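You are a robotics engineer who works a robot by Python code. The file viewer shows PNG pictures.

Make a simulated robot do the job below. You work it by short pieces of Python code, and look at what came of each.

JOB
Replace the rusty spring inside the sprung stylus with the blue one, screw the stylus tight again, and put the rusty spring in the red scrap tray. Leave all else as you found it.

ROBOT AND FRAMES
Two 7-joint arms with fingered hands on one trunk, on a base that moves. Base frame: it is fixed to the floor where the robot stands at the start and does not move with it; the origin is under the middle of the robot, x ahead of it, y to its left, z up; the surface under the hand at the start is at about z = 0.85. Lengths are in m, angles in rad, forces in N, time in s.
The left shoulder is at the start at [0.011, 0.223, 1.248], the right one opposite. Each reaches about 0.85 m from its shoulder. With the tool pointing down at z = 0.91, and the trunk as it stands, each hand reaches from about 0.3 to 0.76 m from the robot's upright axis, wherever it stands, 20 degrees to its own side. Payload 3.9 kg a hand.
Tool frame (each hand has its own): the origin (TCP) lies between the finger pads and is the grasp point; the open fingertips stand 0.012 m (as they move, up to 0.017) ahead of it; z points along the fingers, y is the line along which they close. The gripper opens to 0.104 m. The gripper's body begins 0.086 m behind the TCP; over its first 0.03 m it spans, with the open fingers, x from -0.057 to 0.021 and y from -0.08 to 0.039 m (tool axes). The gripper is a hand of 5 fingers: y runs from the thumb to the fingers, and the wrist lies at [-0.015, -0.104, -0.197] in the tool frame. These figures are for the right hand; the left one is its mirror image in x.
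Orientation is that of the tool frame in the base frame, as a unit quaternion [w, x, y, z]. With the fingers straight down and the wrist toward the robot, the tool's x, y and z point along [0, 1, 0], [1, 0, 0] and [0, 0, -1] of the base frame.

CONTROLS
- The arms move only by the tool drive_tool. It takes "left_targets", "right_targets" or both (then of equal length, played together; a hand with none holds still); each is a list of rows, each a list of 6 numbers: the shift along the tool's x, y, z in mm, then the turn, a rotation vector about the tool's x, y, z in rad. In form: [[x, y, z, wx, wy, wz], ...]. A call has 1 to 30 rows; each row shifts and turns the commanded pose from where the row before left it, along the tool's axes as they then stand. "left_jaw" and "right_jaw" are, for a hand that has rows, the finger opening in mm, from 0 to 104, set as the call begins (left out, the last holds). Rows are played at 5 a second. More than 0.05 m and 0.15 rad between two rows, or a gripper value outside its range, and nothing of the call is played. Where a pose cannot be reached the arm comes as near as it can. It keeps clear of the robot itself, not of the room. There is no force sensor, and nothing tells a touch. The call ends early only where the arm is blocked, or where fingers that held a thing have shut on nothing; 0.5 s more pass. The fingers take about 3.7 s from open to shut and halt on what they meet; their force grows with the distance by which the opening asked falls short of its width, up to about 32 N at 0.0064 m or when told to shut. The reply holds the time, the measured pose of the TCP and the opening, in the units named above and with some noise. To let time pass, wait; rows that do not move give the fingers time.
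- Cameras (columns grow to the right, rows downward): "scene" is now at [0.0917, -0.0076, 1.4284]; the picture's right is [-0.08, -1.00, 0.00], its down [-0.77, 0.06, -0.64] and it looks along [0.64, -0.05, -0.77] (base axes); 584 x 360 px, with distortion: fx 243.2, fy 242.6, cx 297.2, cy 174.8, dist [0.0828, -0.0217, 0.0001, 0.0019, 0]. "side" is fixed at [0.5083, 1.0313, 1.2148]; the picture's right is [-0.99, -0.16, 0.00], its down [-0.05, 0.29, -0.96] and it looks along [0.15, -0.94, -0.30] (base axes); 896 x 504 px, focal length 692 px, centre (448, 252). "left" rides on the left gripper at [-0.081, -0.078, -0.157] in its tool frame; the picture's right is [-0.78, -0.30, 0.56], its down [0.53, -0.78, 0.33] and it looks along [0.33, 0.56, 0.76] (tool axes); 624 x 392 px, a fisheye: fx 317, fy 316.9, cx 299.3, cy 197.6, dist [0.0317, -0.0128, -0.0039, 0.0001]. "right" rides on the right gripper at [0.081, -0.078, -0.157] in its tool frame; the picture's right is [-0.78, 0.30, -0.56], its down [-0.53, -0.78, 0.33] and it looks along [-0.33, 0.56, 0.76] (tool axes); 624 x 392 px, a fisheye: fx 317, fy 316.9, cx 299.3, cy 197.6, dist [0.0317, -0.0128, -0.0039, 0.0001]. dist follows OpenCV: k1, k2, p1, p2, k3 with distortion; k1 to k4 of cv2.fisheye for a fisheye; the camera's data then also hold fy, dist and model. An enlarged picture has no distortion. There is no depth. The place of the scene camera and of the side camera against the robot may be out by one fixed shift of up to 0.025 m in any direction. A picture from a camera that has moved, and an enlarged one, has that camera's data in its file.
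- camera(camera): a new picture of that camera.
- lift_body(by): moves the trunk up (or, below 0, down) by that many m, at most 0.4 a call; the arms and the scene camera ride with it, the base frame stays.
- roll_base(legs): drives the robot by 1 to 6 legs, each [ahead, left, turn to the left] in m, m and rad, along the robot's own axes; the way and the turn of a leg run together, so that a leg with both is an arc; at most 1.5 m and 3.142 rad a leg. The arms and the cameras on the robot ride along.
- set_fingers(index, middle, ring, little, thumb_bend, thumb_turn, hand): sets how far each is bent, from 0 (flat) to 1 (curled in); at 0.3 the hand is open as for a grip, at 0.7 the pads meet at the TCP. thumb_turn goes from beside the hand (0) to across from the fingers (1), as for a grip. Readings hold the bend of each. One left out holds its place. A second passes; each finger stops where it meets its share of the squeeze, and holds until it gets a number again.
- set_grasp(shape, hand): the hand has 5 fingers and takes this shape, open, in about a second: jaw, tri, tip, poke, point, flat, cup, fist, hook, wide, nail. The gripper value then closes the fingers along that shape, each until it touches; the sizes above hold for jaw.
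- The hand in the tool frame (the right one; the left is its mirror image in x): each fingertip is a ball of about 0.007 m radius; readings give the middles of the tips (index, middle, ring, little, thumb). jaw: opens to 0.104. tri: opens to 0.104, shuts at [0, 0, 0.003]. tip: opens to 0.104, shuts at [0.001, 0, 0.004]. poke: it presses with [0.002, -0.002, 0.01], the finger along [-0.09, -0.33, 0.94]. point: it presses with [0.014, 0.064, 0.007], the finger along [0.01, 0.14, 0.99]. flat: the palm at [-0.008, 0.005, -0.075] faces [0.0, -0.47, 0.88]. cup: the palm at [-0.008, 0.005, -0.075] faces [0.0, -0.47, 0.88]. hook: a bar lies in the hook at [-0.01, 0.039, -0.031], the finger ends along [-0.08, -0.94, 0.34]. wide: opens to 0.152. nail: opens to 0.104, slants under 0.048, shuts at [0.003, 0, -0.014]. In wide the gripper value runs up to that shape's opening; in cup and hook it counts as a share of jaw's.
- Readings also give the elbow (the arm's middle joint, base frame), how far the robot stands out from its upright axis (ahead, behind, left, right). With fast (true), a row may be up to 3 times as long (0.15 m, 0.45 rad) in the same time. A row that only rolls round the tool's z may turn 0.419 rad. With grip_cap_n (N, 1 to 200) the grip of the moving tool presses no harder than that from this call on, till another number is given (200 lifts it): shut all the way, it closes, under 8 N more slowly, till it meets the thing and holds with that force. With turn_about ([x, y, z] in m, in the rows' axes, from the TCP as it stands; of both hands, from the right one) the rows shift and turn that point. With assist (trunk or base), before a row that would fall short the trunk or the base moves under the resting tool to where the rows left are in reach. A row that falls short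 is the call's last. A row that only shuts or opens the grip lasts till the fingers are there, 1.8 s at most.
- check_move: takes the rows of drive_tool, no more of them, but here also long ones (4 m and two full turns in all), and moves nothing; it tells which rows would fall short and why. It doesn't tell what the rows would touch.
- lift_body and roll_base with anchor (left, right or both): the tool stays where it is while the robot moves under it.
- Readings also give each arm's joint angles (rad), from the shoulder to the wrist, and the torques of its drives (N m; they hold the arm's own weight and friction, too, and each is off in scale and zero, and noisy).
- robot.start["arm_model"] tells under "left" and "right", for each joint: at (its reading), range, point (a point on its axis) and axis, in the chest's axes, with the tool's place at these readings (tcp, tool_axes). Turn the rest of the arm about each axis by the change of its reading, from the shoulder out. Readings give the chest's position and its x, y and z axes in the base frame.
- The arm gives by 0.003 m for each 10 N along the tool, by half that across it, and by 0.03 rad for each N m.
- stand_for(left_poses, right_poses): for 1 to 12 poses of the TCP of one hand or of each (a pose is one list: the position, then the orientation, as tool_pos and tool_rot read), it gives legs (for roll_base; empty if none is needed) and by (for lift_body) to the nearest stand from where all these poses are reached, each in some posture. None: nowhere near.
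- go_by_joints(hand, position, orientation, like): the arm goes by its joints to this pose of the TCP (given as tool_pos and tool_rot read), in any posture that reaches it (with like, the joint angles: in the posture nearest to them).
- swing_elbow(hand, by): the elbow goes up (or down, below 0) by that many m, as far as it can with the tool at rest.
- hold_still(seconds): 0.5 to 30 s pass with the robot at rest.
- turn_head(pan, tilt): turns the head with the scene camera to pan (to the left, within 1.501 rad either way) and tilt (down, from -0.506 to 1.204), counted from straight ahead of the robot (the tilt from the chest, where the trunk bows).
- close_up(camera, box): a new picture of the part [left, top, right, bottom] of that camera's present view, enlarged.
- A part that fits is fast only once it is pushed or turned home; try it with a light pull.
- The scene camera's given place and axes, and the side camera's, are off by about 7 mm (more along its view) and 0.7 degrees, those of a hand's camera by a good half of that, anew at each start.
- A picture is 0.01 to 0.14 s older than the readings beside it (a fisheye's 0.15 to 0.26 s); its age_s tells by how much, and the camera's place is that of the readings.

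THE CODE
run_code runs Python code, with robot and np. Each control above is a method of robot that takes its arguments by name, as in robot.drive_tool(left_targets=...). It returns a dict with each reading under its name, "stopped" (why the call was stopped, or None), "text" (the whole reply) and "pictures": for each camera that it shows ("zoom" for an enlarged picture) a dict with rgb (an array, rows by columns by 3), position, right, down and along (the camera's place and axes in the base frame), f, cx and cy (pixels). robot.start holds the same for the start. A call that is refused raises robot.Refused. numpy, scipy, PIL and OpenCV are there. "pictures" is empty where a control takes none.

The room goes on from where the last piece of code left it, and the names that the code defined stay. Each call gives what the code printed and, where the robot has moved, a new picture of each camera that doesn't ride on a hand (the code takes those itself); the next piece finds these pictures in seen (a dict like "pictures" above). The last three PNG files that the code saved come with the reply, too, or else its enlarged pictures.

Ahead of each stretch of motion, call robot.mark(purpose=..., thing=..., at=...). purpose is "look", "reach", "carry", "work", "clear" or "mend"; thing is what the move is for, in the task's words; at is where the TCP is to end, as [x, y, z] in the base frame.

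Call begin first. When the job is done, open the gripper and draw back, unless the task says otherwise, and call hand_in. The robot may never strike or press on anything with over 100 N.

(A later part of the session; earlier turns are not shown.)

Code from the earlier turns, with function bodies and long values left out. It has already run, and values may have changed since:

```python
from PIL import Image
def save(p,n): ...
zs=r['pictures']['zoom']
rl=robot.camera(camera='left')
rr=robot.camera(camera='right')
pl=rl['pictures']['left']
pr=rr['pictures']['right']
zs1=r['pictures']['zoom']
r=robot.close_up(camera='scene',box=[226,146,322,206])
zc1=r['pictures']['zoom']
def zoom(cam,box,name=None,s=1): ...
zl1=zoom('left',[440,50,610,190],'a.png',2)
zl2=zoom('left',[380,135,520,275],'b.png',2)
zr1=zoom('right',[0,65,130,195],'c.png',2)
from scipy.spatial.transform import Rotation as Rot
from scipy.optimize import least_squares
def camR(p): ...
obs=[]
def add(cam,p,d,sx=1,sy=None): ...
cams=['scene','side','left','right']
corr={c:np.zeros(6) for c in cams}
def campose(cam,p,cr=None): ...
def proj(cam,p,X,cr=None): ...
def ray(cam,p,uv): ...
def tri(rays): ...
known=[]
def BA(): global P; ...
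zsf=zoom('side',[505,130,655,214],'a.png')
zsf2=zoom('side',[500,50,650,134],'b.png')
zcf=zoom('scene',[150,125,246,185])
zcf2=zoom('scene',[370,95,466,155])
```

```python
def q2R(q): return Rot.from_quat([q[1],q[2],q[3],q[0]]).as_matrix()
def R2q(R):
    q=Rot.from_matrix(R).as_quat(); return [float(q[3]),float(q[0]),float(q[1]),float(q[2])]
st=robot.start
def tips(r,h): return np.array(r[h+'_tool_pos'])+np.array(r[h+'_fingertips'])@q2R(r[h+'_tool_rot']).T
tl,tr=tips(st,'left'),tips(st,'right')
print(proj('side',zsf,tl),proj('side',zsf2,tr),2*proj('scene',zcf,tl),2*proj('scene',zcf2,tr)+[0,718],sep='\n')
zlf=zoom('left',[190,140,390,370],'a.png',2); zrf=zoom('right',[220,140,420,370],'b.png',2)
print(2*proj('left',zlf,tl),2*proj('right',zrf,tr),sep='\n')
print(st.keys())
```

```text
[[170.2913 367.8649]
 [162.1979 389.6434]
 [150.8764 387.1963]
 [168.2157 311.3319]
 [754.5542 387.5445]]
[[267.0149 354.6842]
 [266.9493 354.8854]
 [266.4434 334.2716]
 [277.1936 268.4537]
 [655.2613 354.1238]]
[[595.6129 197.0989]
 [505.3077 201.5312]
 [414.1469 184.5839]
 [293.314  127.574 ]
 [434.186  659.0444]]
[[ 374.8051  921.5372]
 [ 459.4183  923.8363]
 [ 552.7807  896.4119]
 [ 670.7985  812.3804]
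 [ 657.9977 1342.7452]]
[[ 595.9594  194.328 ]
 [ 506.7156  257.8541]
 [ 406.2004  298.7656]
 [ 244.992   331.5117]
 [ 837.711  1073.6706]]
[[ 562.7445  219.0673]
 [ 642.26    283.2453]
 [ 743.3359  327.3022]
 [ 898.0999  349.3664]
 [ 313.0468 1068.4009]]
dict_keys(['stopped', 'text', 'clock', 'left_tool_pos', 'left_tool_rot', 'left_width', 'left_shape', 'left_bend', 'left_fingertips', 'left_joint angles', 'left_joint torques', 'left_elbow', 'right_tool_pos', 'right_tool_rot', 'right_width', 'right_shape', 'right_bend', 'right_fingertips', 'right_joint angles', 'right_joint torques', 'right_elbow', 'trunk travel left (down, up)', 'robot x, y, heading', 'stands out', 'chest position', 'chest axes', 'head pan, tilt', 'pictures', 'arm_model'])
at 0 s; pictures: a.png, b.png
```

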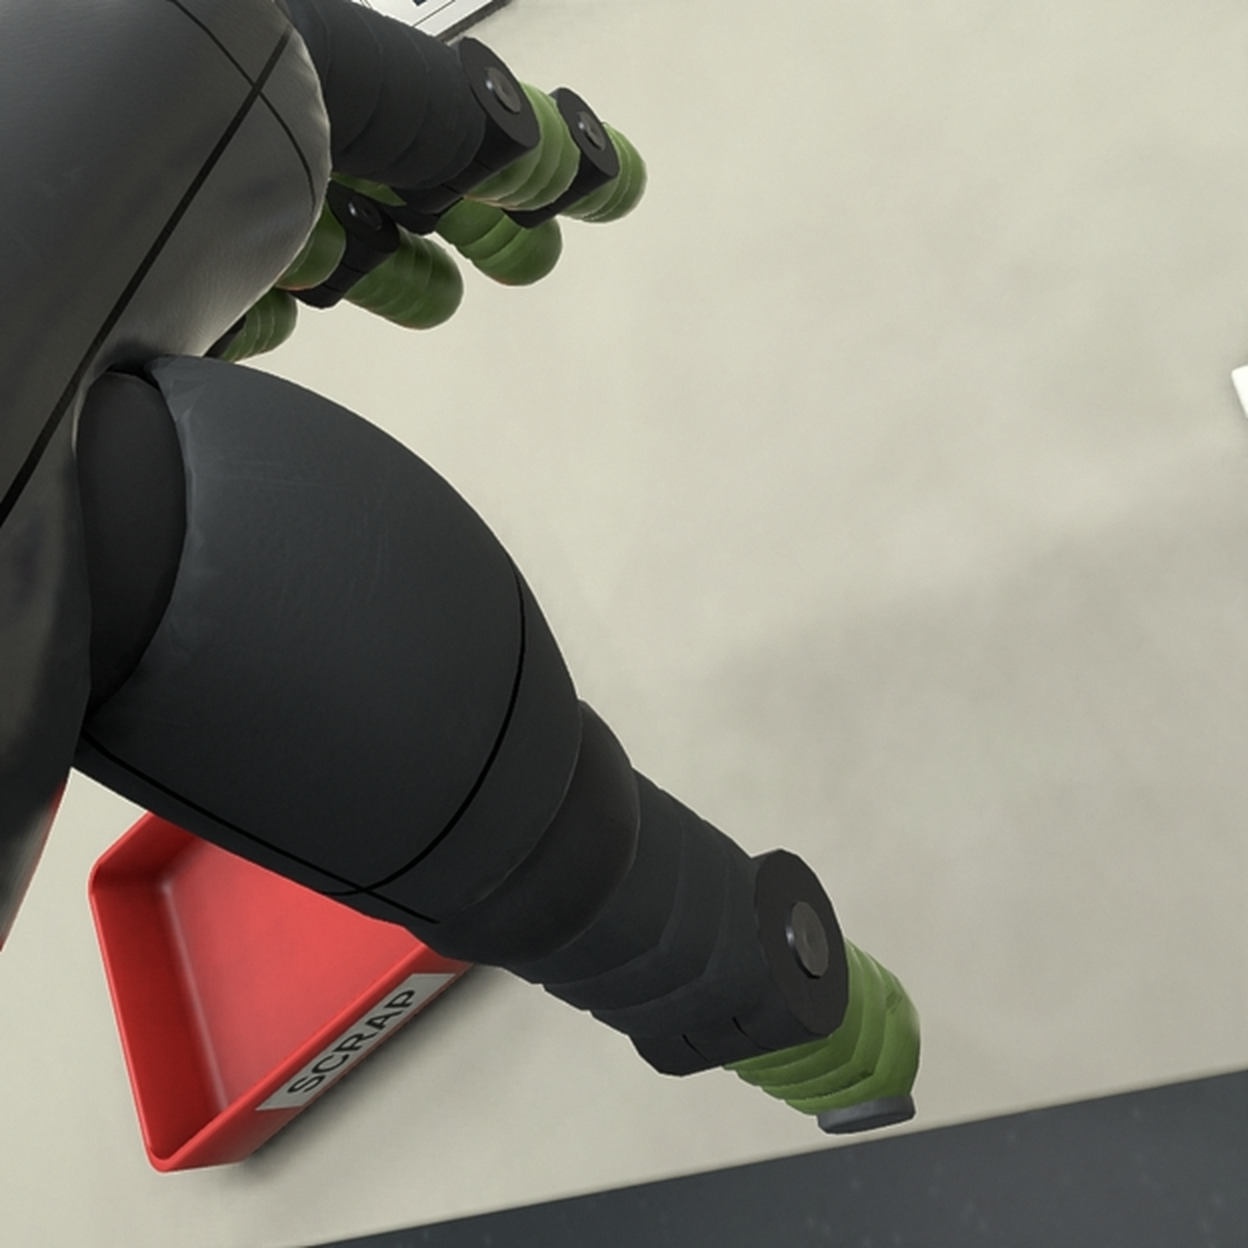

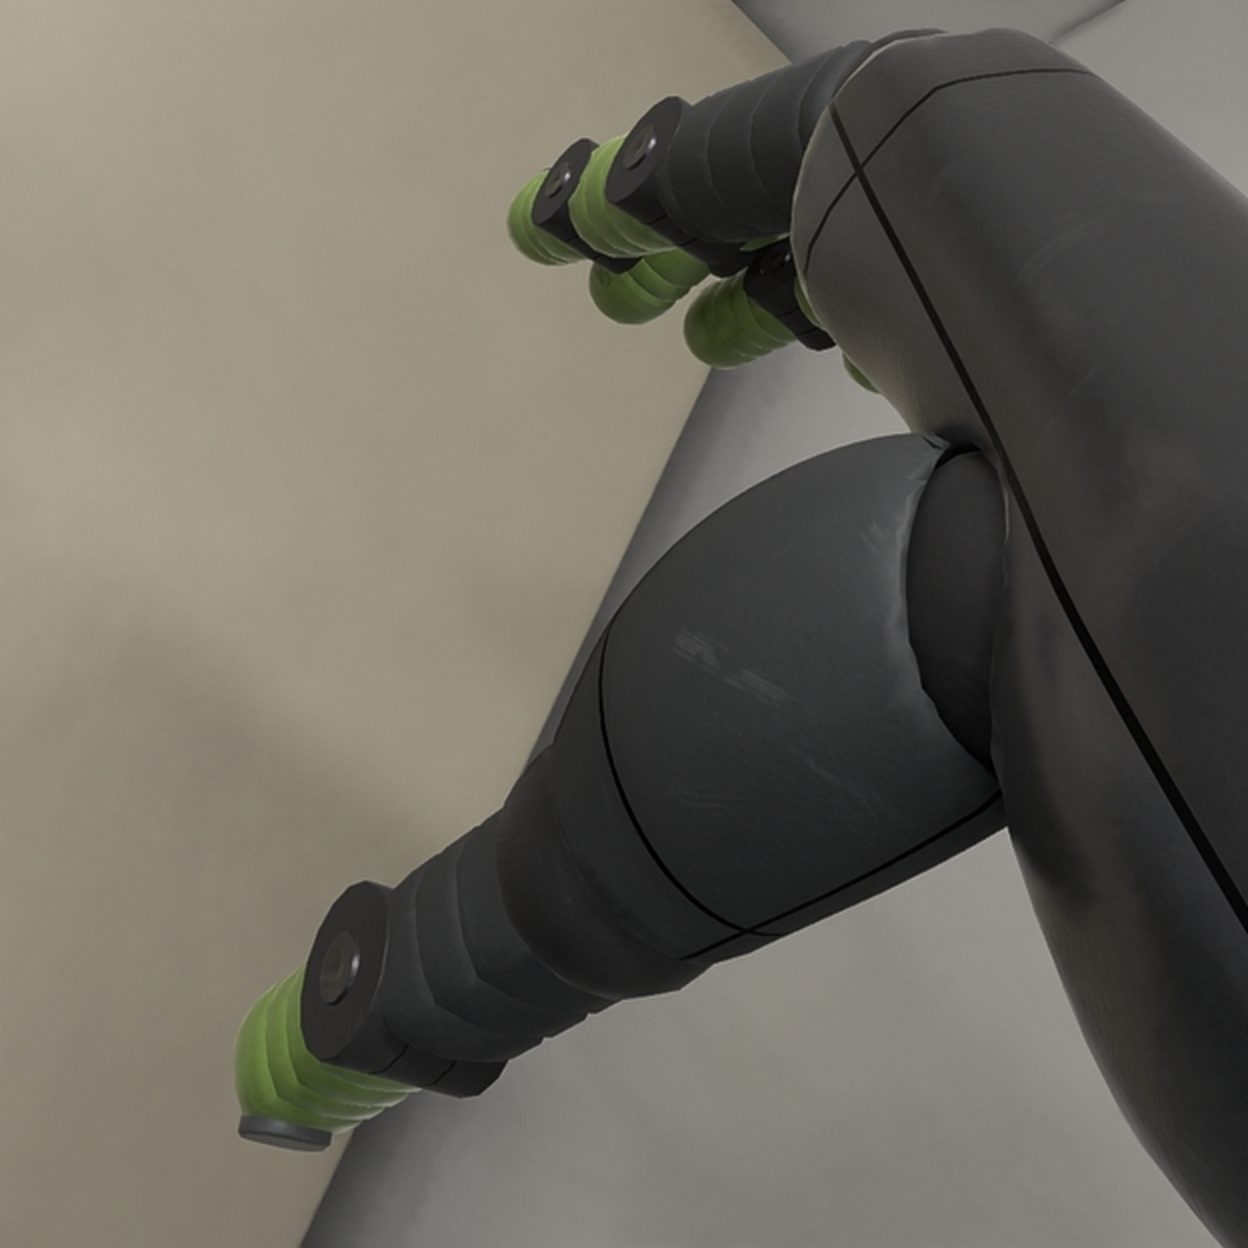

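```python
def kn(c,p,X,uv,sc,smm=0.0008):
    p={a:b for a,b in p.items() if a!='rgb'}
    d=np.linalg.norm(X-p['position']); known.append((c,p,X,np.array(uv)/sc,p['f']*smm/d))
kn('side',zsf,tl[4],(735,400),1);kn('side',zsf,tl[3],(160,322),1);kn('side',zsf,tl[2],(143,402),1);kn('side',zsf2,tr[0],(268,363),1)
kn('scene',zcf,tl[0],(607,192),2);kn('scene',zcf,tl[1],(520,197),2);kn('scene',zcf,tl[4],(450,655),2)
for i,uv in zip([0,1,2,4],[(366,932),(453,930),(545,907),(657,1352)]): kn('scene',zcf2,tr[i],(uv[0],uv[1]-718),2)
for i,uv in zip([0,1,2,4],[(603,176),(520,242),(420,284),(850,1050)]): kn('left',zlf,tl[i],uv,2)
for i,uv in zip([0,1,2,4],[(550,220),(632,280),(727,324),(303,1070)]): kn('right',zrf,tr[i],uv,2)
s=BA()
def atplane(cam,p,uv,z):
    o,d=ray(cam,p,uv); return o+d*(z-o[2])/d[2]
def onaxis(cam,p,uv,xy):
    # point of the ray in the vertical plane through xy facing the camera
    o,d=ray(cam,p,uv); n=np.r_[np.array(xy[:2])-o[:2],0]; n/=np.linalg.norm(n)
    return o+d*((np.r_[xy[:2],0]-o)@n)/(d@n)
A=P['C'][:2].copy()
for n,a,b in [('cap top',(361,174),(487,179)),('knurl top',(358,192),(489,197)),('cap bottom',(354,310),(484,315)),('rod',(403,120),(449,122)),('black start',(405,62),(452,64)),('barrel step',(364,334),(470,337)),('thread',(372,330),(463,333)),('flange top',(321,385),(510,392))]:
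    a=onaxis('side',zs1,a,A);b=onaxis('side',zs1,b,A); print(n,(a+b)/2,np.linalg.norm(a-b))
zs2=zoom('side',[520,255,600,315],'a.png')
print('tray',[atplane('side',seen['side'] if 'seen' in globals() and 'side' in seen else st['pictures']['side'],uv,0.875) for uv in [(472,353),(553,352),(579,413),(480,414)]])
zc2=zoom('scene',[80,158,176,218],'b.png',2)
```

```text
scene [-0.0059  0.0121  0.0096  0.0023  0.0066 -0.0015]
side [ 0.0018  0.0099 -0.0083 -0.0049 -0.0045 -0.0034]
left [ 0.0012  0.0033 -0.0015 -0.0034  0.0005 -0.0045]
right [ 0.0038 -0.0027 -0.005   0.0002  0.0018 -0.0021]
Bfl [0.5784 0.0067 0.8594]
Bfr [ 0.5666 -0.0646  0.8594]
Bnl [0.5071 0.0183 0.8595]
Bnr [ 0.4954 -0.053   0.8594]
C [ 0.5368 -0.0233  0.9224]
S [0.4986 0.1152 0.8858]
T [ 0.5372 -0.0233  0.9627]
Wfl [0.5228 0.1329 0.8552]
Wfr [0.5161 0.0911 0.8552]
Wnl [0.4812 0.1396 0.8552]
Wnr [0.4745 0.098  0.8552]
rms 0.548669972414442 1.9223290961042108
cap top [ 0.5369 -0.0233  0.9223] 0.03293217073964383
knurl top [ 0.5368 -0.0233  0.9174] 0.034282361567774575
cap bottom [ 0.5367 -0.0233  0.8849] 0.03432410328867973
rod [ 0.5369 -0.0233  0.9373] 0.011975596446697049
black start [ 0.5369 -0.0233  0.953 ] 0.01218276614240473
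barrel step [ 0.537  -0.0233  0.8785] 0.02802845962059639
thread [ 0.5369 -0.0233  0.8796] 0.024057740123629684
flange top [ 0.5368 -0.0233  0.8636] 0.05018973385013886
tray [array([0.5889, 0.3578, 0.875 ]), array([0.5016, 0.3407, 0.875 ]), array([0.4757, 0.4662, 0.875 ]), array([0.5654, 0.4829, 0.875 ])]
at 0 s; pictures: a.png, b.png
```

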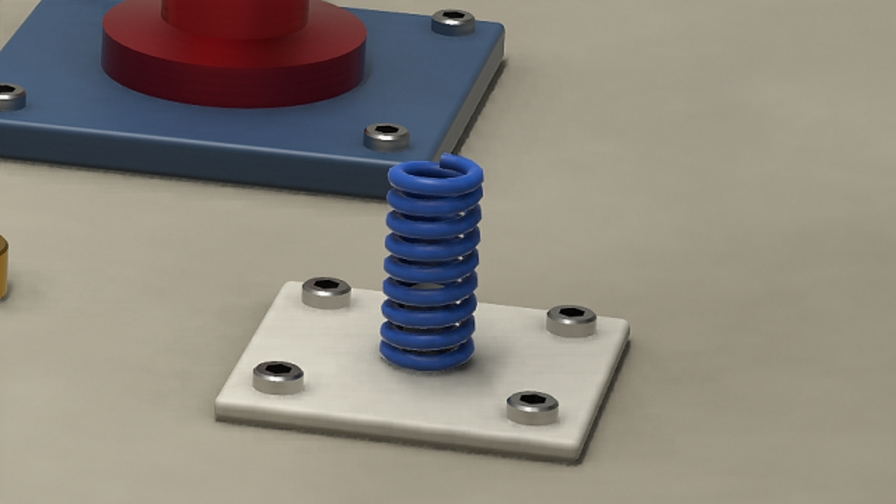

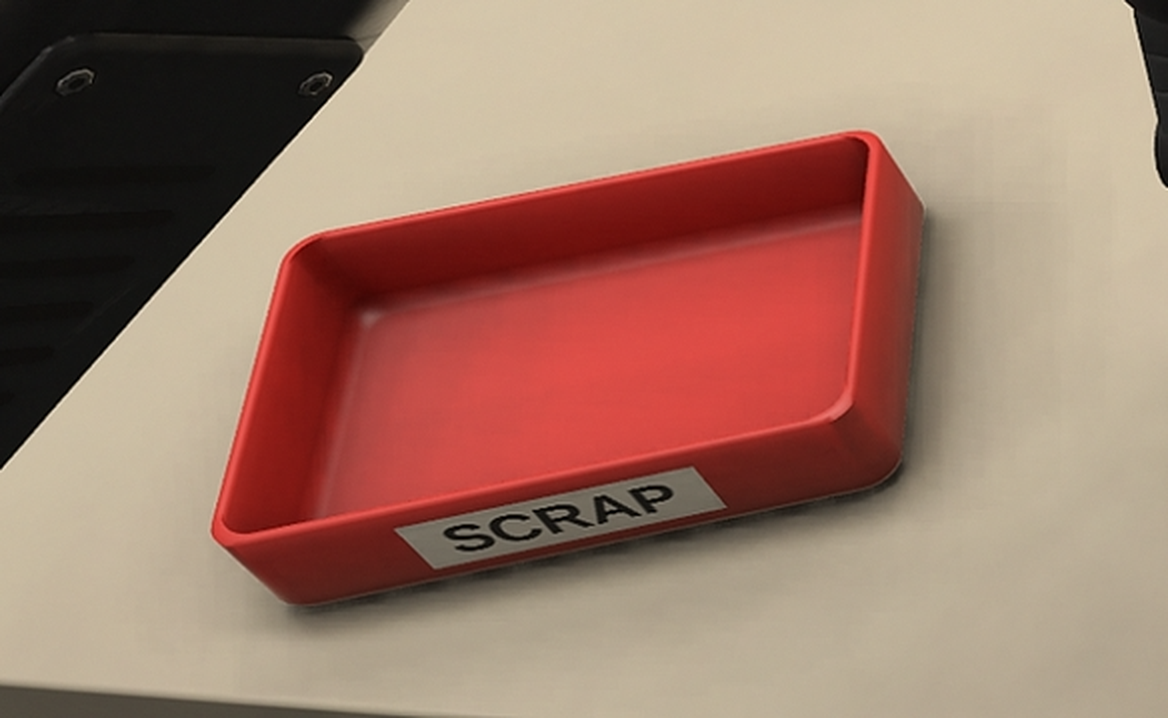

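```python
import cv2
ps=st['pictures']['scene']
def undist(p,uv):
    K=np.array([[p['f'],0,p['cx']],[0,p['fy'],p['cy']],[0,0,1]])
    n=cv2.undistortPoints(np.array([[uv]],float),K,np.array(p['dist']))[0,0]
    return (p['cx']+p['f']*n[0],p['cy']+p['f']*n[1])
for uv,z in [((363,242),0),((375,330),0),((451,244),0.85),((404,106),0.85),((60,216),0.85),((229,133),0.85),((254,170),0.855),((313,132),0.855)]:
    print(uv,atplane('scene',ps,undist(ps,uv),z))
Image.fromarray(ps['rgb']).resize((1752,1080),Image.LANCZOS).save('a.png')
R0=np.array([[0,1,0],[1,0,0],[0,0,-1.]]).T
def Ryaw(a): return Rot.from_euler('z',a,degrees=True).as_matrix()@R0   # a: counterclockwise from above
cmd={h:(np.array(st[h+'_tool_pos']),q2R(st[h+'_tool_rot'])) for h in('left','right')}
def rows_from(pose,poses):
    p,R=pose; out=[]
    for p2,R2 in poses:
        out.append([float(v) for v in np.r_[R.T@(np.array(p2)-p)*1000,Rot.from_matrix(R.T@R2).as_rotvec()]]); p,R=np.array(p2),R2
    return out
G=np.r_[A,0.910]
for h in('right','left'):
  for sgn in(1,-1):
    ps_=[(G,Ryaw(0))]+[(G,Ryaw(sgn*a)) for a in range(10,250,10)]
    r=robot.check_move(**{h+'_targets':rows_from(cmd[h],ps_)}); print(h,sgn,r['text'][:900],'\n')
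```

```text
(363, 242) [ 0.6982 -0.4623  0.    ]
(375, 330) [ 0.258  -0.4004 -0.    ]
(451, 244) [ 0.3144 -0.3901  0.85  ]
(404, 106) [ 0.8696 -0.4814  0.85  ]
(60, 216) [0.4671 0.5615 0.85  ]
(229, 133) [0.7631 0.178  0.85  ]
(254, 170) [0.5807 0.086  0.855 ]
(313, 132) [ 0.742  -0.1137  0.855 ]
right 1 right hand would fall short: row 15, 16, 17, 18, 19, 20, 21, 22, 23, 24, 25 (row 15: the arm is stretched; short by 0.001 m and 0.157 rad; the last pose is in reach with the trunk moved by -0.1 m; with assist the robot looks for a place from which the rows are in reach)
right fingertips at the last pose, as now bent (base frame): [[0.51, -0.076, 0.909], [0.495, -0.068, 0.908], [0.481, -0.06, 0.912], [0.468, -0.051, 0.931], [0.564, 0.028, 0.91]] 

right -1 right hand would fall short: row 12, 13, 14, 15, 16, 17, 18, 19, 20, 21, 22, 23, 24, 25 (row 12: joint 2 at its end (1 is at the shoulder); short by 0.001 m and 0.07 rad; another posture of the arm reaches the last pose; with assist the robot looks for a place from which the rows are in reach)
right fingertips at the last pose, as now bent (base frame): [[0.5, 0.024, 0.909], [0.514, 0.034, 0.908], [0.529, 0.042, 0.912], [0.543, 0.048, 0.931], [0.564, -0.074, 0.91]] 

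left 1 left hand would fall short: row 10, 11, 12, 13, 14, 15, 16, 17, 18, 19, 20, 21, 22, 23, 24, 25 (row 10: joint 2 at its end (1 is at the shoulder); short by 0.002 m and 0.07 rad; another posture of the arm reaches the last pose; with assist the robot looks for a place from which the rows are in reach)
left fingertips at the last pose, as now bent (base frame): [[0.502, -0.071, 0.909], [0.516, -0.081, 0.908], [0.531, -0.09, 0.912], [0.545, -0.095, 0.931], [0.566, 0.027, 0.91]] 

left -1 left hand would fall short: row 14, 15, 16, 17, 18, 19, 20, 21, 22, 23, 24, 25 (row 14: the arm is stretched; short by 0.002 m and 0.122 rad; no clear posture reaches the last pose from here; it does with the base 0.071 m ahead and -0.071 to the left; it does with the tool turned by [-0.454, -0.262, 0.0] rad about the base axes; with assist the robot looks for a place from which the rows are in reach)
left fingertips at the last pose, as now bent (base frame): [[0.512, 0.029, 0.909], [0.497, 0.022, 0.908], [0.482, 0.014, 0.912], [0.47, 0.004, 0.931], [0.566, -0.075, 0.91]]
at 0 s; pictures: scene, side, a.png
```

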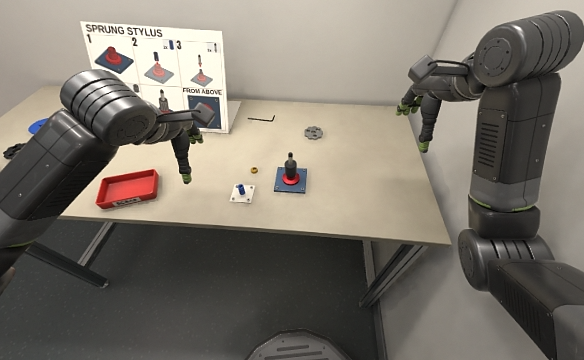

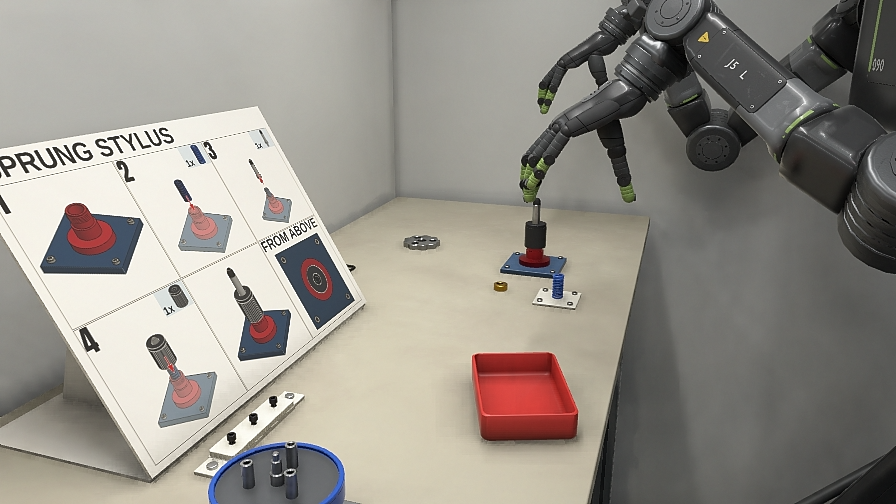

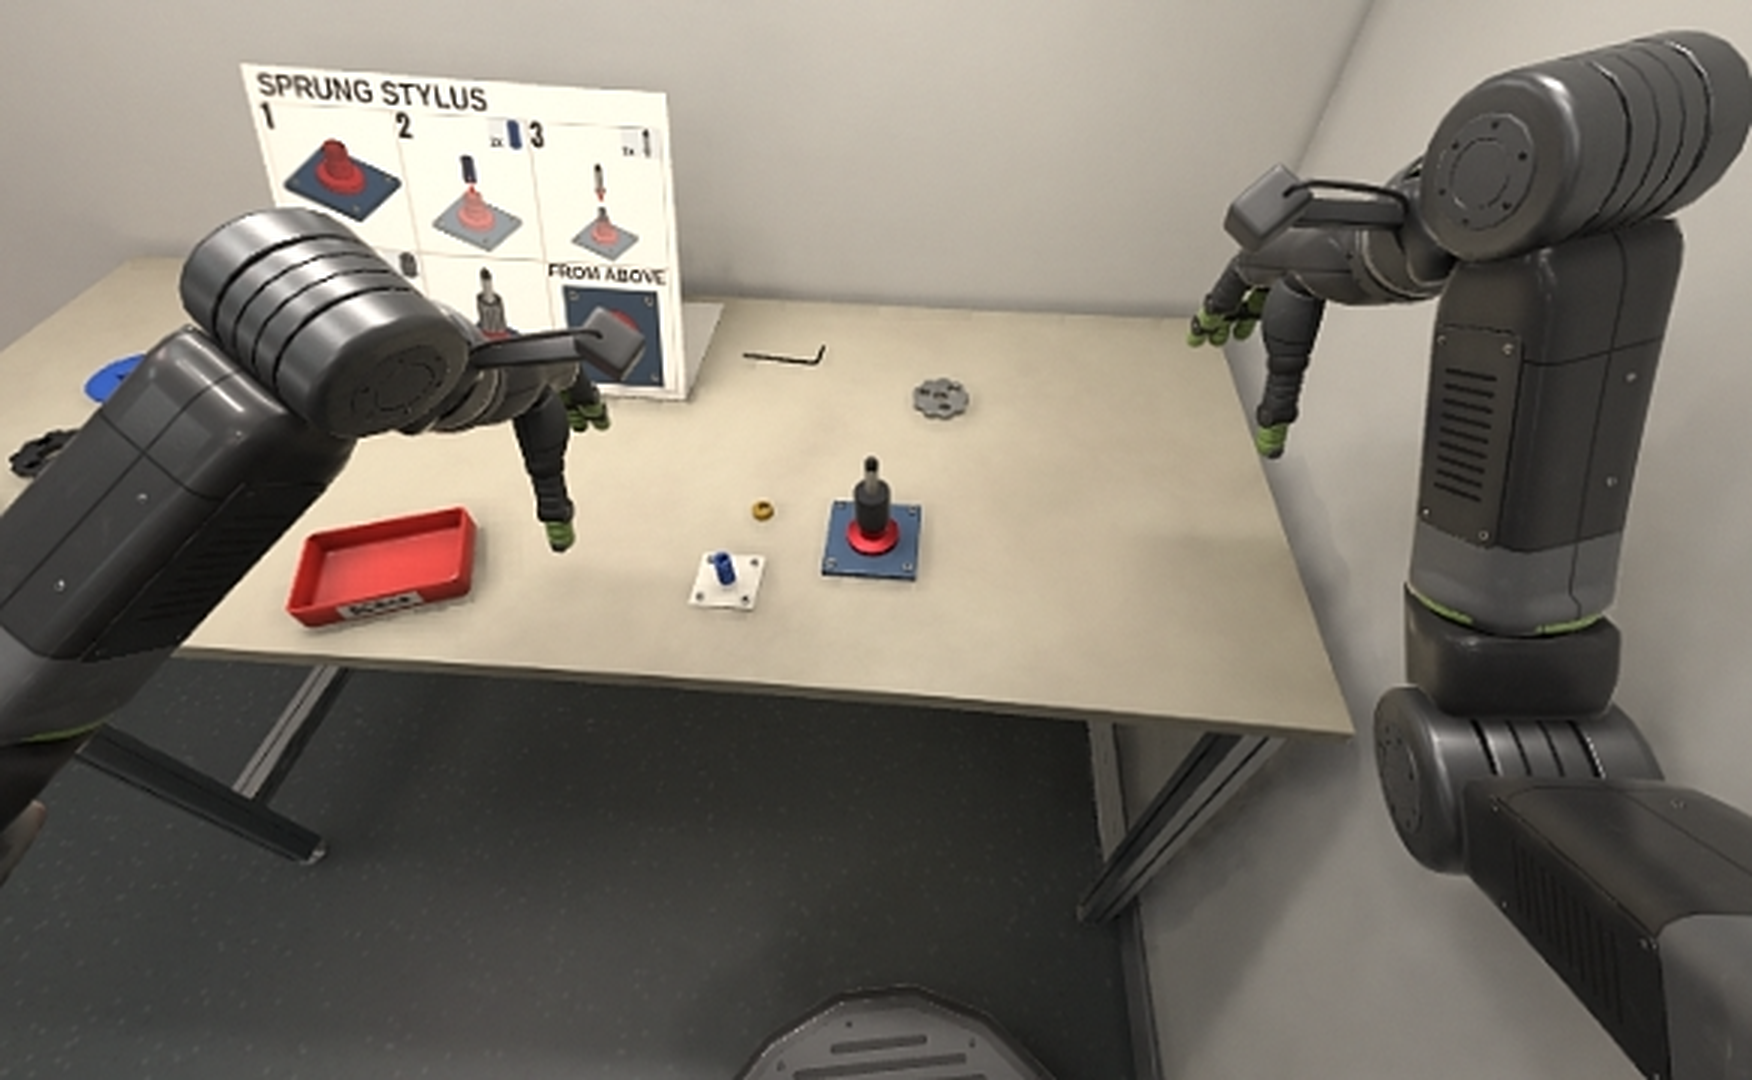

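```python
print({k:v for k,v in r.items() if k not in('text','pictures')})
robot.mark(purpose='reach',thing='sprung stylus',at=[0.508,-0.097,1.075])
r=robot.roll_base(legs=[[0.03,0.18,0]]); print(r['text']); last=r
pr=robot.camera(camera='right')['pictures']['right']; pl=robot.camera(camera='left')['pictures']['left']
Image.fromarray(np.hstack([pl['rgb'],pr['rgb']])).save('a.png')
```

```text
{'stopped': None, 'left hand would fall short': 'row 14, 15, 16, 17, 18, 19, 20, 21, 22, 23, 24, 25 (row 14: the arm is stretched; short by 0.002 m and 0.122 rad; no clear posture reaches the last pose from here; it does with the base 0.071 m ahead and -0.071 to the left; it does with the tool turned by [-0.454, -0.262, 0.0] rad about the base axes; with assist the robot looks for a place from which the rows are in reach)', 'left fingertips at the last pose, as now bent (base frame)': [[0.512, 0.029, 0.909], [0.497, 0.022, 0.908], [0.482, 0.014, 0.912], [0.47, 0.004, 0.931], [0.566, -0.075, 0.91]]}
clock: 2.1
left_tool_pos: [0.5088, 0.3725, 1.0215]
left_tool_rot: [-0.001, 0.706, 0.708, -0.001]
left_width: 0.1035
left_shape: jaw
left_bend: [0.3, 0.3, 0.3, 0.3, 0.3, 0.97]
left_fingertips: [[-0.0065, 0.058, 0.0033], [0.0113, 0.0589, 0.004], [0.0278, 0.0606, -0.0001], [0.0432, 0.0572, -0.0187], [0.0005, -0.0593, 0.0019]]
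left_joint angles: [0.801, 0.674, -0.67, 2.04, 0.621, -1.684, 0.805]
left_joint torques: [13.19, 3.86, 6.36, 2.66, -0.31, 0.5, 0.15]
left_elbow: [0.2406, 0.5963, 1.0747]
right_tool_pos: [0.5084, -0.0981, 1.0766]
right_tool_rot: [0.0, 0.707, 0.707, -0.003]
right_width: 0.1037
right_shape: jaw
right_bend: [0.3, 0.3, 0.3, 0.3, 0.3, 0.97]
right_fingertips: [[0.0058, 0.0585, 0.0025], [-0.0115, 0.0589, 0.0043], [-0.0284, 0.0597, -0.0004], [-0.0428, 0.0575, -0.0196], [-0.0001, -0.0587, 0.001]]
right_joint angles: [0.67, 0.354, -0.021, 2.025, 0.394, -2.009, 0.188]
right_joint torques: [13.1, 4.16, 1.97, 3.86, -0.08, 0.62, 0.02]
right_elbow: [0.2472, -0.1596, 1.017]
trunk travel left (down, up): [-0.361, 0.03]
robot x, y, heading: [0.0273, 0.1768, -0.0]
stands out: [0.556, 0.325, 0.497, 0.4]
chest position: [0.0023, 0.1795, 1.2479]
chest axes: [[1.0, 0.0012, -0.0056], [-0.0012, 1.0, -0.0012], [0.0055, 0.0012, 1.0]]
head pan, tilt: [-0.079, 0.873]
at 2 s; pictures: scene, side, a.png
```

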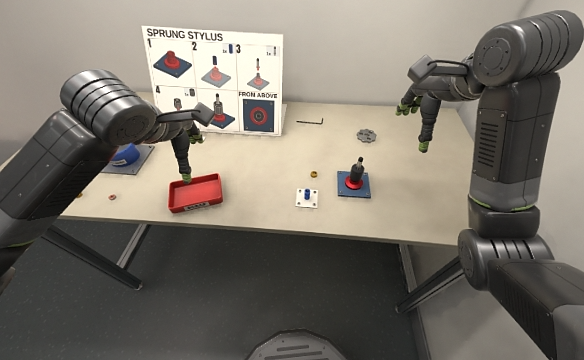

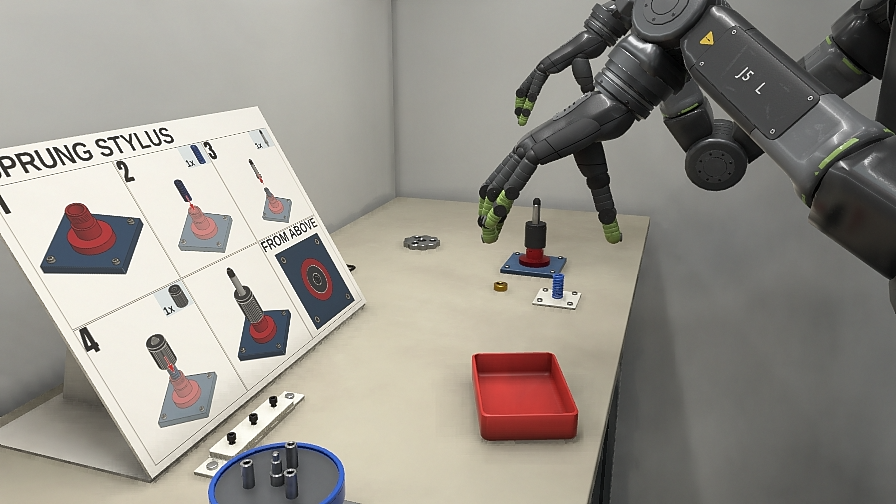

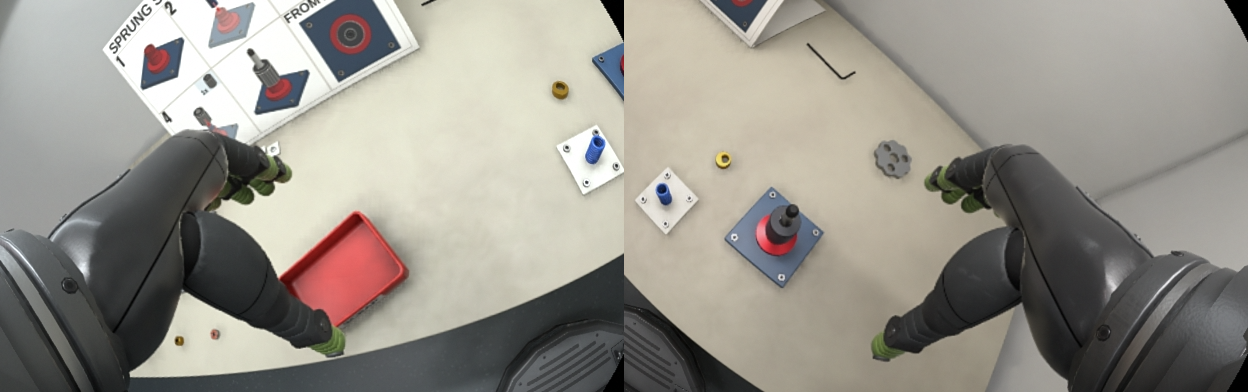

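```python
from PIL import ImageDraw
cmd={h:(np.array(last[h+'_tool_pos']),q2R(last[h+'_tool_rot'])) for h in('left','right')}
for sgn in(1,-1):
    ps_=[(G,Ryaw(0))]+[(G,Ryaw(sgn*a)) for a in range(10,200,10)]
    r=robot.check_move(right_targets=rows_from(cmd['right'],ps_)); print(sgn,r['text'][:200],'\n')
def rawpix(cam,p,X):
    o,R=campose(cam,p); q=((np.asarray(X,float)-o)@R).reshape(1,1,3)
    K=np.array([[p['f'],0,p['cx']],[0,p.get('fy',p['f']),p['cy']],[0,0,1]])
    if p.get('model')=='fisheye': return cv2.fisheye.projectPoints(q,np.zeros(3),np.zeros(3),K,np.array(p['dist'],float))[0].ravel()
    return cv2.projectPoints(q,np.zeros(3),np.zeros(3),K,np.array(p.get('dist',np.zeros(5)),float))[0].ravel()
def look(cam,X,half=None):
    p=robot.camera(camera=cam)['pictures'][cam]; u,v=rawpix(cam,p,X); H,W=p['rgb'].shape[:2]
    hw,hh={'side':(75,42),'scene':(48,30)}.get(cam,(55,55))
    if half: hw,hh=hw*half/hh,half
    u=min(max(u,hw),W-hw); v=min(max(v,hh),H-hh)
    return zoom(cam,[int(u-hw),int(v-hh),int(u+hw),int(v+hh)])
def circ(c,r,n=48):
    a=np.linspace(0,2*np.pi,n); return np.array(c)+r*np.c_[np.cos(a),np.sin(a),0*a]
def show(cam,p,name,pts=(),circs=(),s=2):
    im=Image.fromarray(p['rgb']); im=im.resize((im.width*s,im.height*s),Image.LANCZOS); d=ImageDraw.Draw(im)
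    for X in pts:
        u,v=proj(cam,p,X)*s; d.line([u-5,v,u+5,v],fill=(255,0,255)); d.line([u,v-5,u,v+5],fill=(255,0,255))
    for c,r in circs:
        for u,v in proj(cam,p,circ(c,r))*s: d.ellipse([u-1,v-1,u+1,v+1],fill=(0,255,255))
    if name: im.save(name)
    return im
zr2=look('right',np.r_[A,0.89],60); show('right',zr2,'a.png',P.values())
zr3=look('right',P['S'],50); show('right',zr3,'b.png',P.values())
zc3=look('scene',[0.52,0.035,0.885]); show('scene',zc3,'c.png',P.values())
```

```text
1 every row is in reach
right fingertips at the last pose, as now bent (base frame): [[0.479, -0.039, 0.908], [0.475, -0.022, 0.907], [0.472, -0.006, 0.911], [0.472, 0.009, 0.93], [0.593, -0.013, 0.909] 

-1 right hand would fall short: row 17, 18, 19, 20 (row 17: joint 3, 7 at its end (1 is at the shoulder); short by 0.002 m and 0.192 rad; another posture of the arm reaches the last pose; with assist the
at 2 s; pictures: scene, side, a.png, b.png, c.png
```

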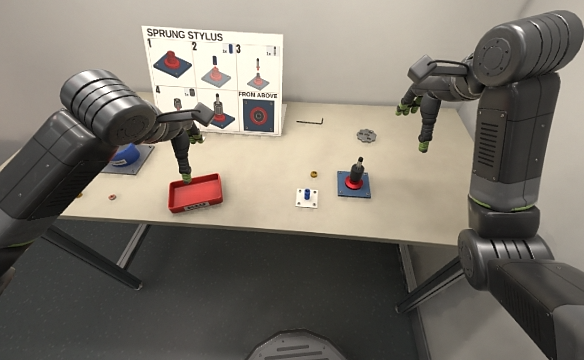

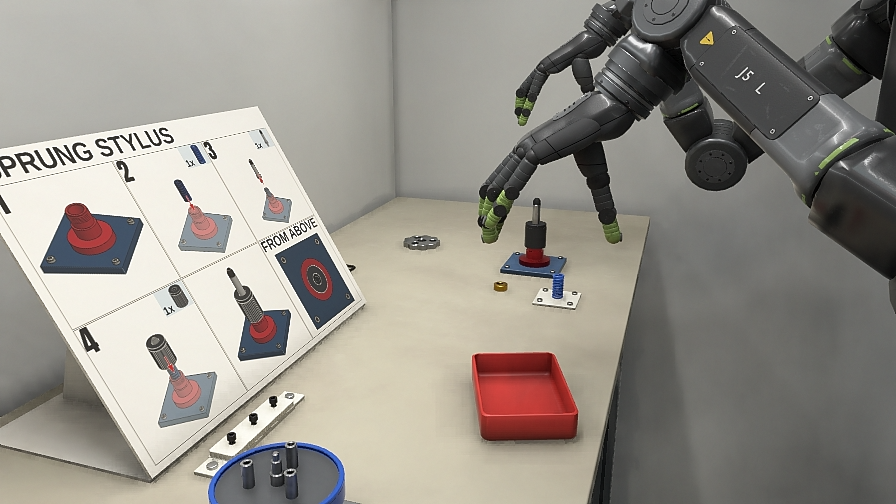

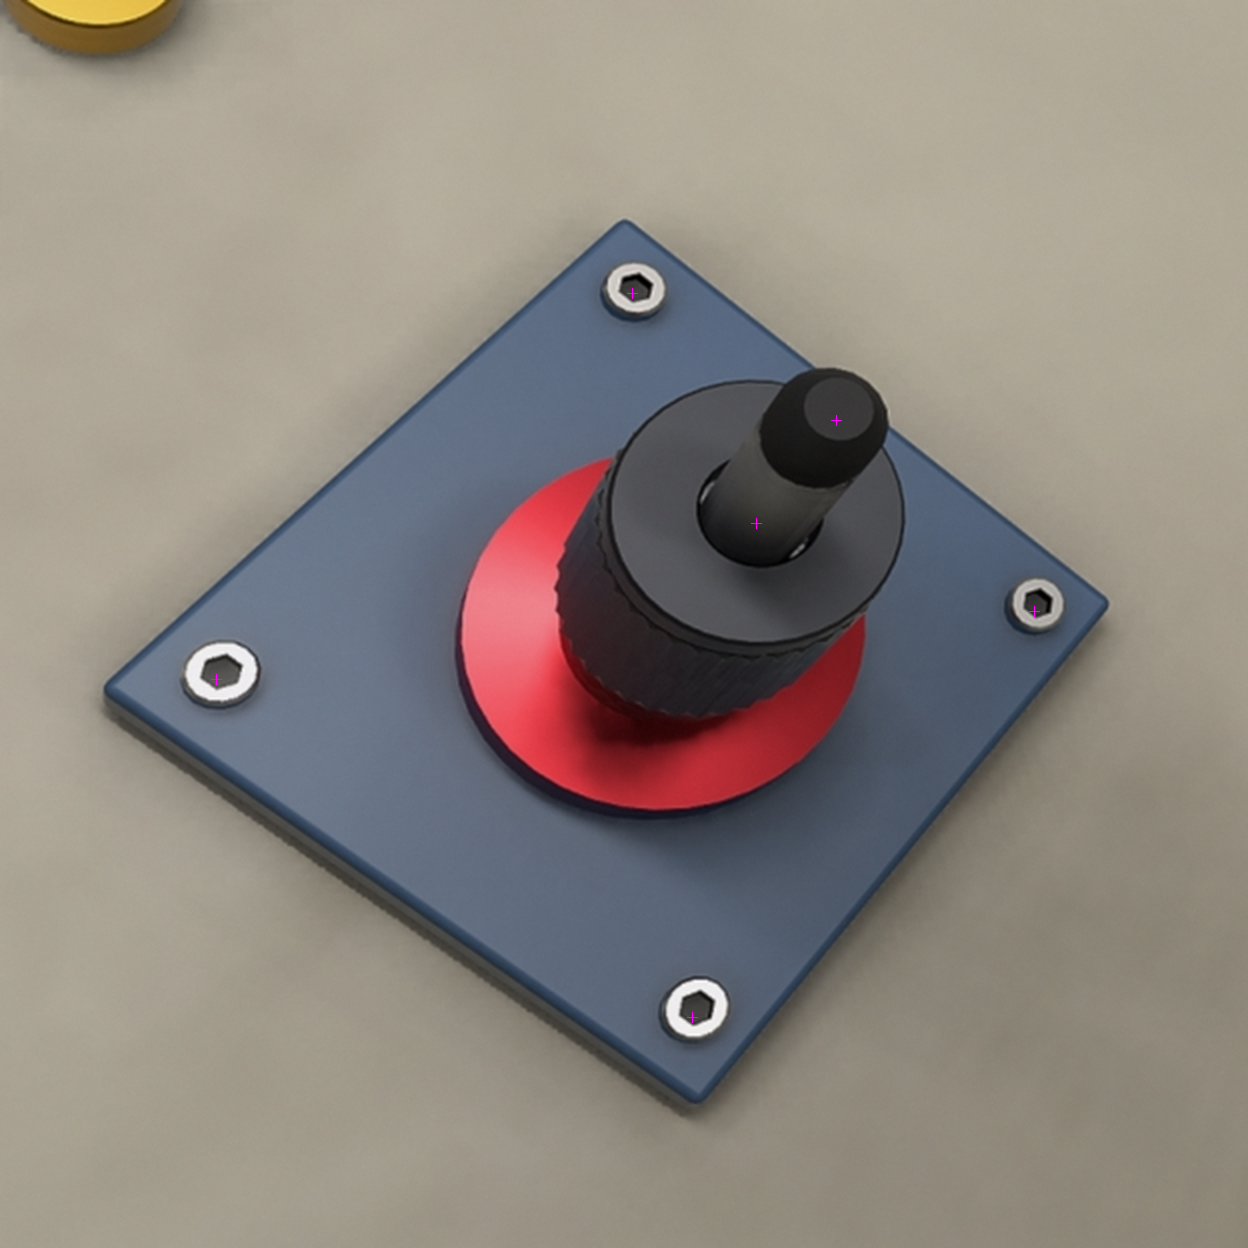

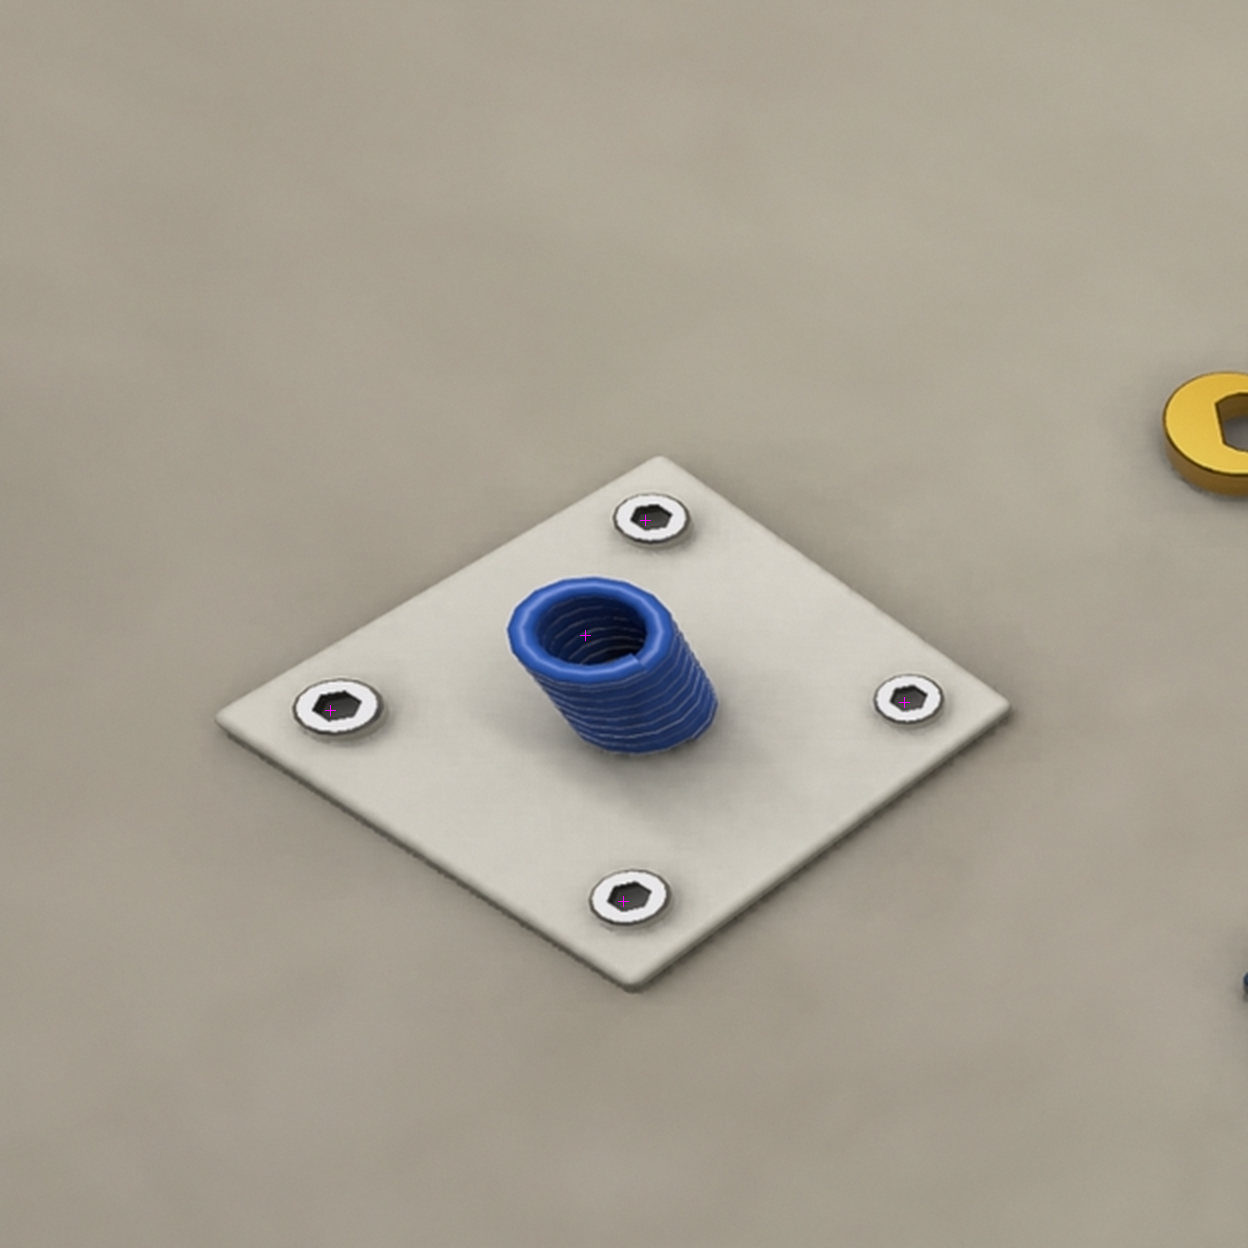

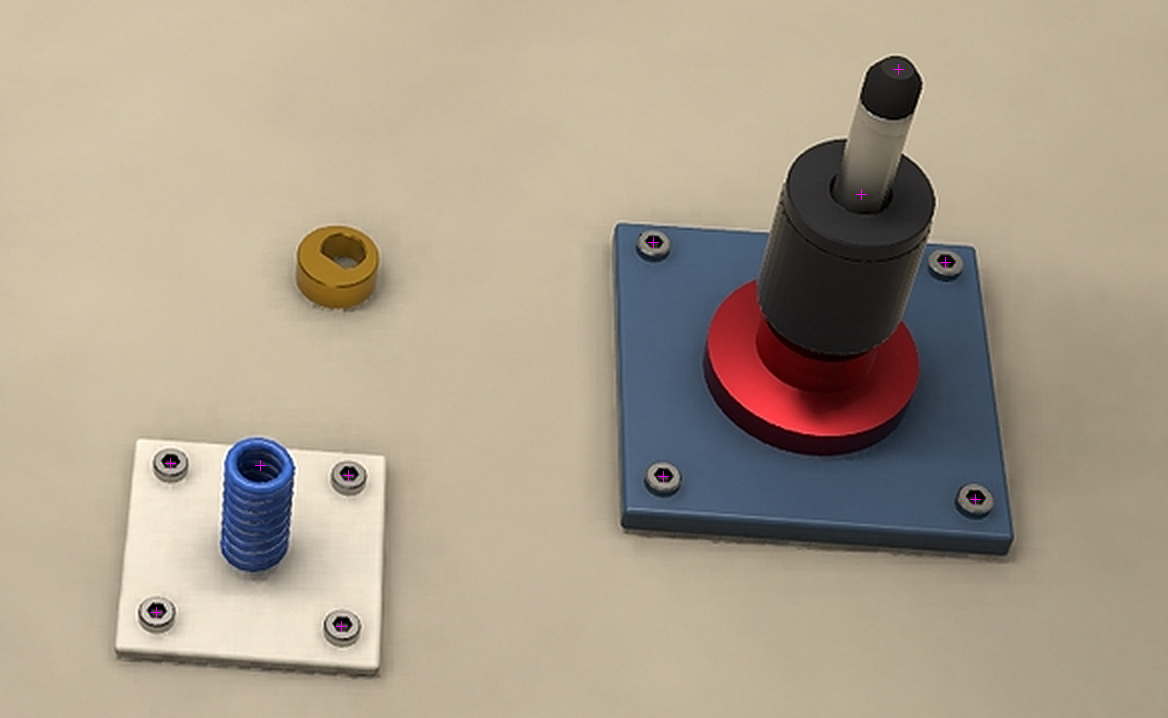

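```python
add('right',zr2,dict(Bfl=(635,288),Bfr=(1037,603),Bnl=(222,671),Bnr=(696,1007),T=(839,408),C=(758,511)),2)
add('right',zr3,dict(Wfl=(651,517),Wfr=(908,698),Wnl=(337,706),Wnr=(629,896),S=(589,628)),2)
add('scene',zc3,dict(Bfl=(653,241),Bfr=(945,261),Bnl=(663,475),Bnr=(975,497),Wfl=(170,462),Wfr=(349,474),Wnl=(156,611),Wnr=(342,624),T=(897,68),C=(861,193),S=(259,464)),2)
s=BA(); A=P['C'][:2].copy()
def yaw_of(R): return np.degrees(np.arctan2(R[1,1],R[0,1]))
state={h:dict(p=cmd[h][0].copy(),yaw=yaw_of(cmd[h][1])) for h in cmd}
OFF={'right':np.array([-0.002,0,0]),'left':np.array([0.002,0,0])}  # axis of a held round part in the tool frame
def pose(h,c,yaw):
    R=Ryaw(yaw); return np.array(c,float)-R@OFF[h],R
for h in state: state[h]['p']=cmd[h][0]+cmd[h][1]@OFF[h]
def plan(h,wps,step=0.035,dyaw=8.2):
    # wps: (centre, yaw[, step]); straight legs
    p,y=state[h]['p'],state[h]['yaw']; out=[]
    for w in wps:
        c,y2=np.array(w[0],float),w[1]; s_=w[2] if len(w)>2 else step
        n=max(1,int(np.ceil(np.linalg.norm(c-p)/s_-1e-6)),int(np.ceil(abs(y2-y)/dyaw-1e-6)))
        for i in range(1,n+1): out.append((p+(c-p)*i/n,y+(y2-y)*i/n))
        p,y=c,y2
    return out
def rep(h,r):
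    R=q2R(r[h+'_tool_rot']); p=np.array(r[h+'_tool_pos'])
    print('t',r['clock'],'stop',r['stopped'],'| centre',p+R@OFF[h],'yaw %.1f'%yaw_of(R),'err mm',np.round((p-cmd[h][0])*1000,1),'rot',np.round(Rot.from_matrix(R@cmd[h][1].T).as_rotvec(),3),'w',r[h+'_width'])
    print('   elbow',r[h+'_elbow'],'q',r[h+'_joint angles'],'tq',r[h+'_joint torques'])
log=[]
def run(h,pts,jaw=None,**kw):
    global last
    for i in range(0,len(pts),30):
        ch=pts[i:i+30]; ps_=[pose(h,c,y) for c,y in ch]
        a={h+'_targets':rows_from(cmd[h],ps_)}; a.update(kw)
        if jaw is not None and i==0: a[h+'_jaw']=jaw
        r=robot.drive_tool(**a); last=r; log.append({k:v for k,v in r.items() if k!='pictures'})
        cmd[h]=ps_[-1]; state[h]=dict(p=np.array(ch[-1][0]),yaw=ch[-1][1]); rep(h,r)
        if r['stopped']: print(r['text']); raise RuntimeError('stopped')
    return r
def go(h,wps,jaw=None,step=0.035,**kw): return run(h,plan(h,wps,step),jaw,**kw)
def grip(h,jaw,n=1,**kw):
    r=run(h,[(state[h]['p'],state[h]['yaw'])]*n,jaw,**kw); print('   tips',r[h+'_fingertips'],r[h+'_bend']); return r
def mark(purpose,thing,at): robot.mark(purpose=purpose,thing=thing,at=[float(v) for v in at])
mark('reach','cap of the sprung stylus',np.r_[A,0.910])
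r=robot.set_grasp(shape='tri',hand='right'); print(r['right_fingertips'])
r=go('right',[(np.r_[A,0.995],-80)],jaw=58); print(r['text'])
```

```text
scene [-0.0077  0.0121  0.0096  0.0024  0.0088  0.0002]
side [ 0.0003  0.0096 -0.0089 -0.0053 -0.0037 -0.0021]
left [ 0.0006  0.0038 -0.0006 -0.0004  0.0014 -0.0045]
right [ 0.0037 -0.0024 -0.006  -0.0029  0.003   0.0019]
Bfl [0.579  0.0067 0.8591]
Bfr [ 0.5671 -0.0646  0.8591]
Bnl [0.5077 0.0186 0.8592]
Bnr [ 0.4958 -0.0528  0.8591]
C [ 0.5373 -0.0231  0.9222]
S [0.4993 0.1157 0.8857]
T [ 0.5378 -0.023   0.9624]
Wfl [0.5236 0.1331 0.8549]
Wfr [0.5168 0.0914 0.8549]
Wnl [0.482  0.14   0.8549]
Wnr [0.4752 0.0984 0.8549]
rms 0.6415528155233398 3.6597600466479543
[[0.009, 0.0586, 0.0031], [-0.0095, 0.0593, 0.0042], [-0.0251, -0.0068, -0.0525], [-0.0363, -0.0089, -0.0565], [-0.0001, -0.0587, 0.001]]
t 6.2 stop None | centre [ 0.535  -0.0224  0.9952] yaw -79.9 err mm [-2.3  0.7  0.2] rot [ 0.002 -0.004  0.002] w 0.0582
   elbow [0.338, -0.1783, 1.2085] q [1.449, 0.476, -1.555, 1.543, 1.026, -2.016, 2.379] tq [17.14, 1.2, 5.85, 0.97, -0.34, -0.71, 0.04]
clock: 6.2
left_tool_pos: [0.5078, 0.3725, 1.0217]
left_tool_rot: [-0.001, 0.706, 0.708, -0.001]
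left_width: 0.1035
left_shape: jaw
left_bend: [0.3, 0.3, 0.3, 0.3, 0.3, 0.97]
left_fingertips: [[-0.0065, 0.058, 0.0033], [0.0113, 0.0589, 0.004], [0.0278, 0.0606, -0.0001], [0.0432, 0.0572, -0.0187], [0.0005, -0.0593, 0.0019]]
left_joint angles: [0.801, 0.675, -0.67, 2.046, 0.621, -1.688, 0.806]
left_joint torques: [13.44, 3.69, 6.21, 2.35, -0.37, 0.53, 0.16]
left_elbow: [0.2398, 0.5997, 1.0716]
right_tool_pos: [0.537, -0.022, 0.9952]
right_tool_rot: [-0.001, 0.996, 0.088, 0.002]
right_width: 0.0582
right_shape: tri
right_bend: [0.48, 0.48, 0.95, 0.96, 0.47, 1.0]
right_fingertips: [[0.0089, 0.0353, 0.0044], [-0.0083, 0.0355, 0.0039], [-0.0241, -0.007, -0.0556], [-0.0369, -0.0085, -0.0605], [-0.0001, -0.0366, 0.0027]]
right_joint angles: [1.449, 0.476, -1.555, 1.543, 1.026, -2.016, 2.379]
right_joint torques: [17.14, 1.2, 5.85, 0.97, -0.34, -0.71, 0.04]
right_elbow: [0.338, -0.1783, 1.2085]
right joints allow a turn about the tool's z of: [0.873, -4.887]
trunk travel left (down, up): [-0.361, 0.03]
robot x, y, heading: [0.0273, 0.1767, -0.0]
stands out: [0.555, 0.325, 0.496, 0.421]
chest position: [0.0033, 0.1775, 1.2468]
chest axes: [[1.0, 0.0011, -0.006], [-0.0011, 1.0, -0.0004], [0.006, 0.0004, 1.0]]
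head pan, tilt: [-0.079, 0.873]
at 6 s; pictures: scene, side
```

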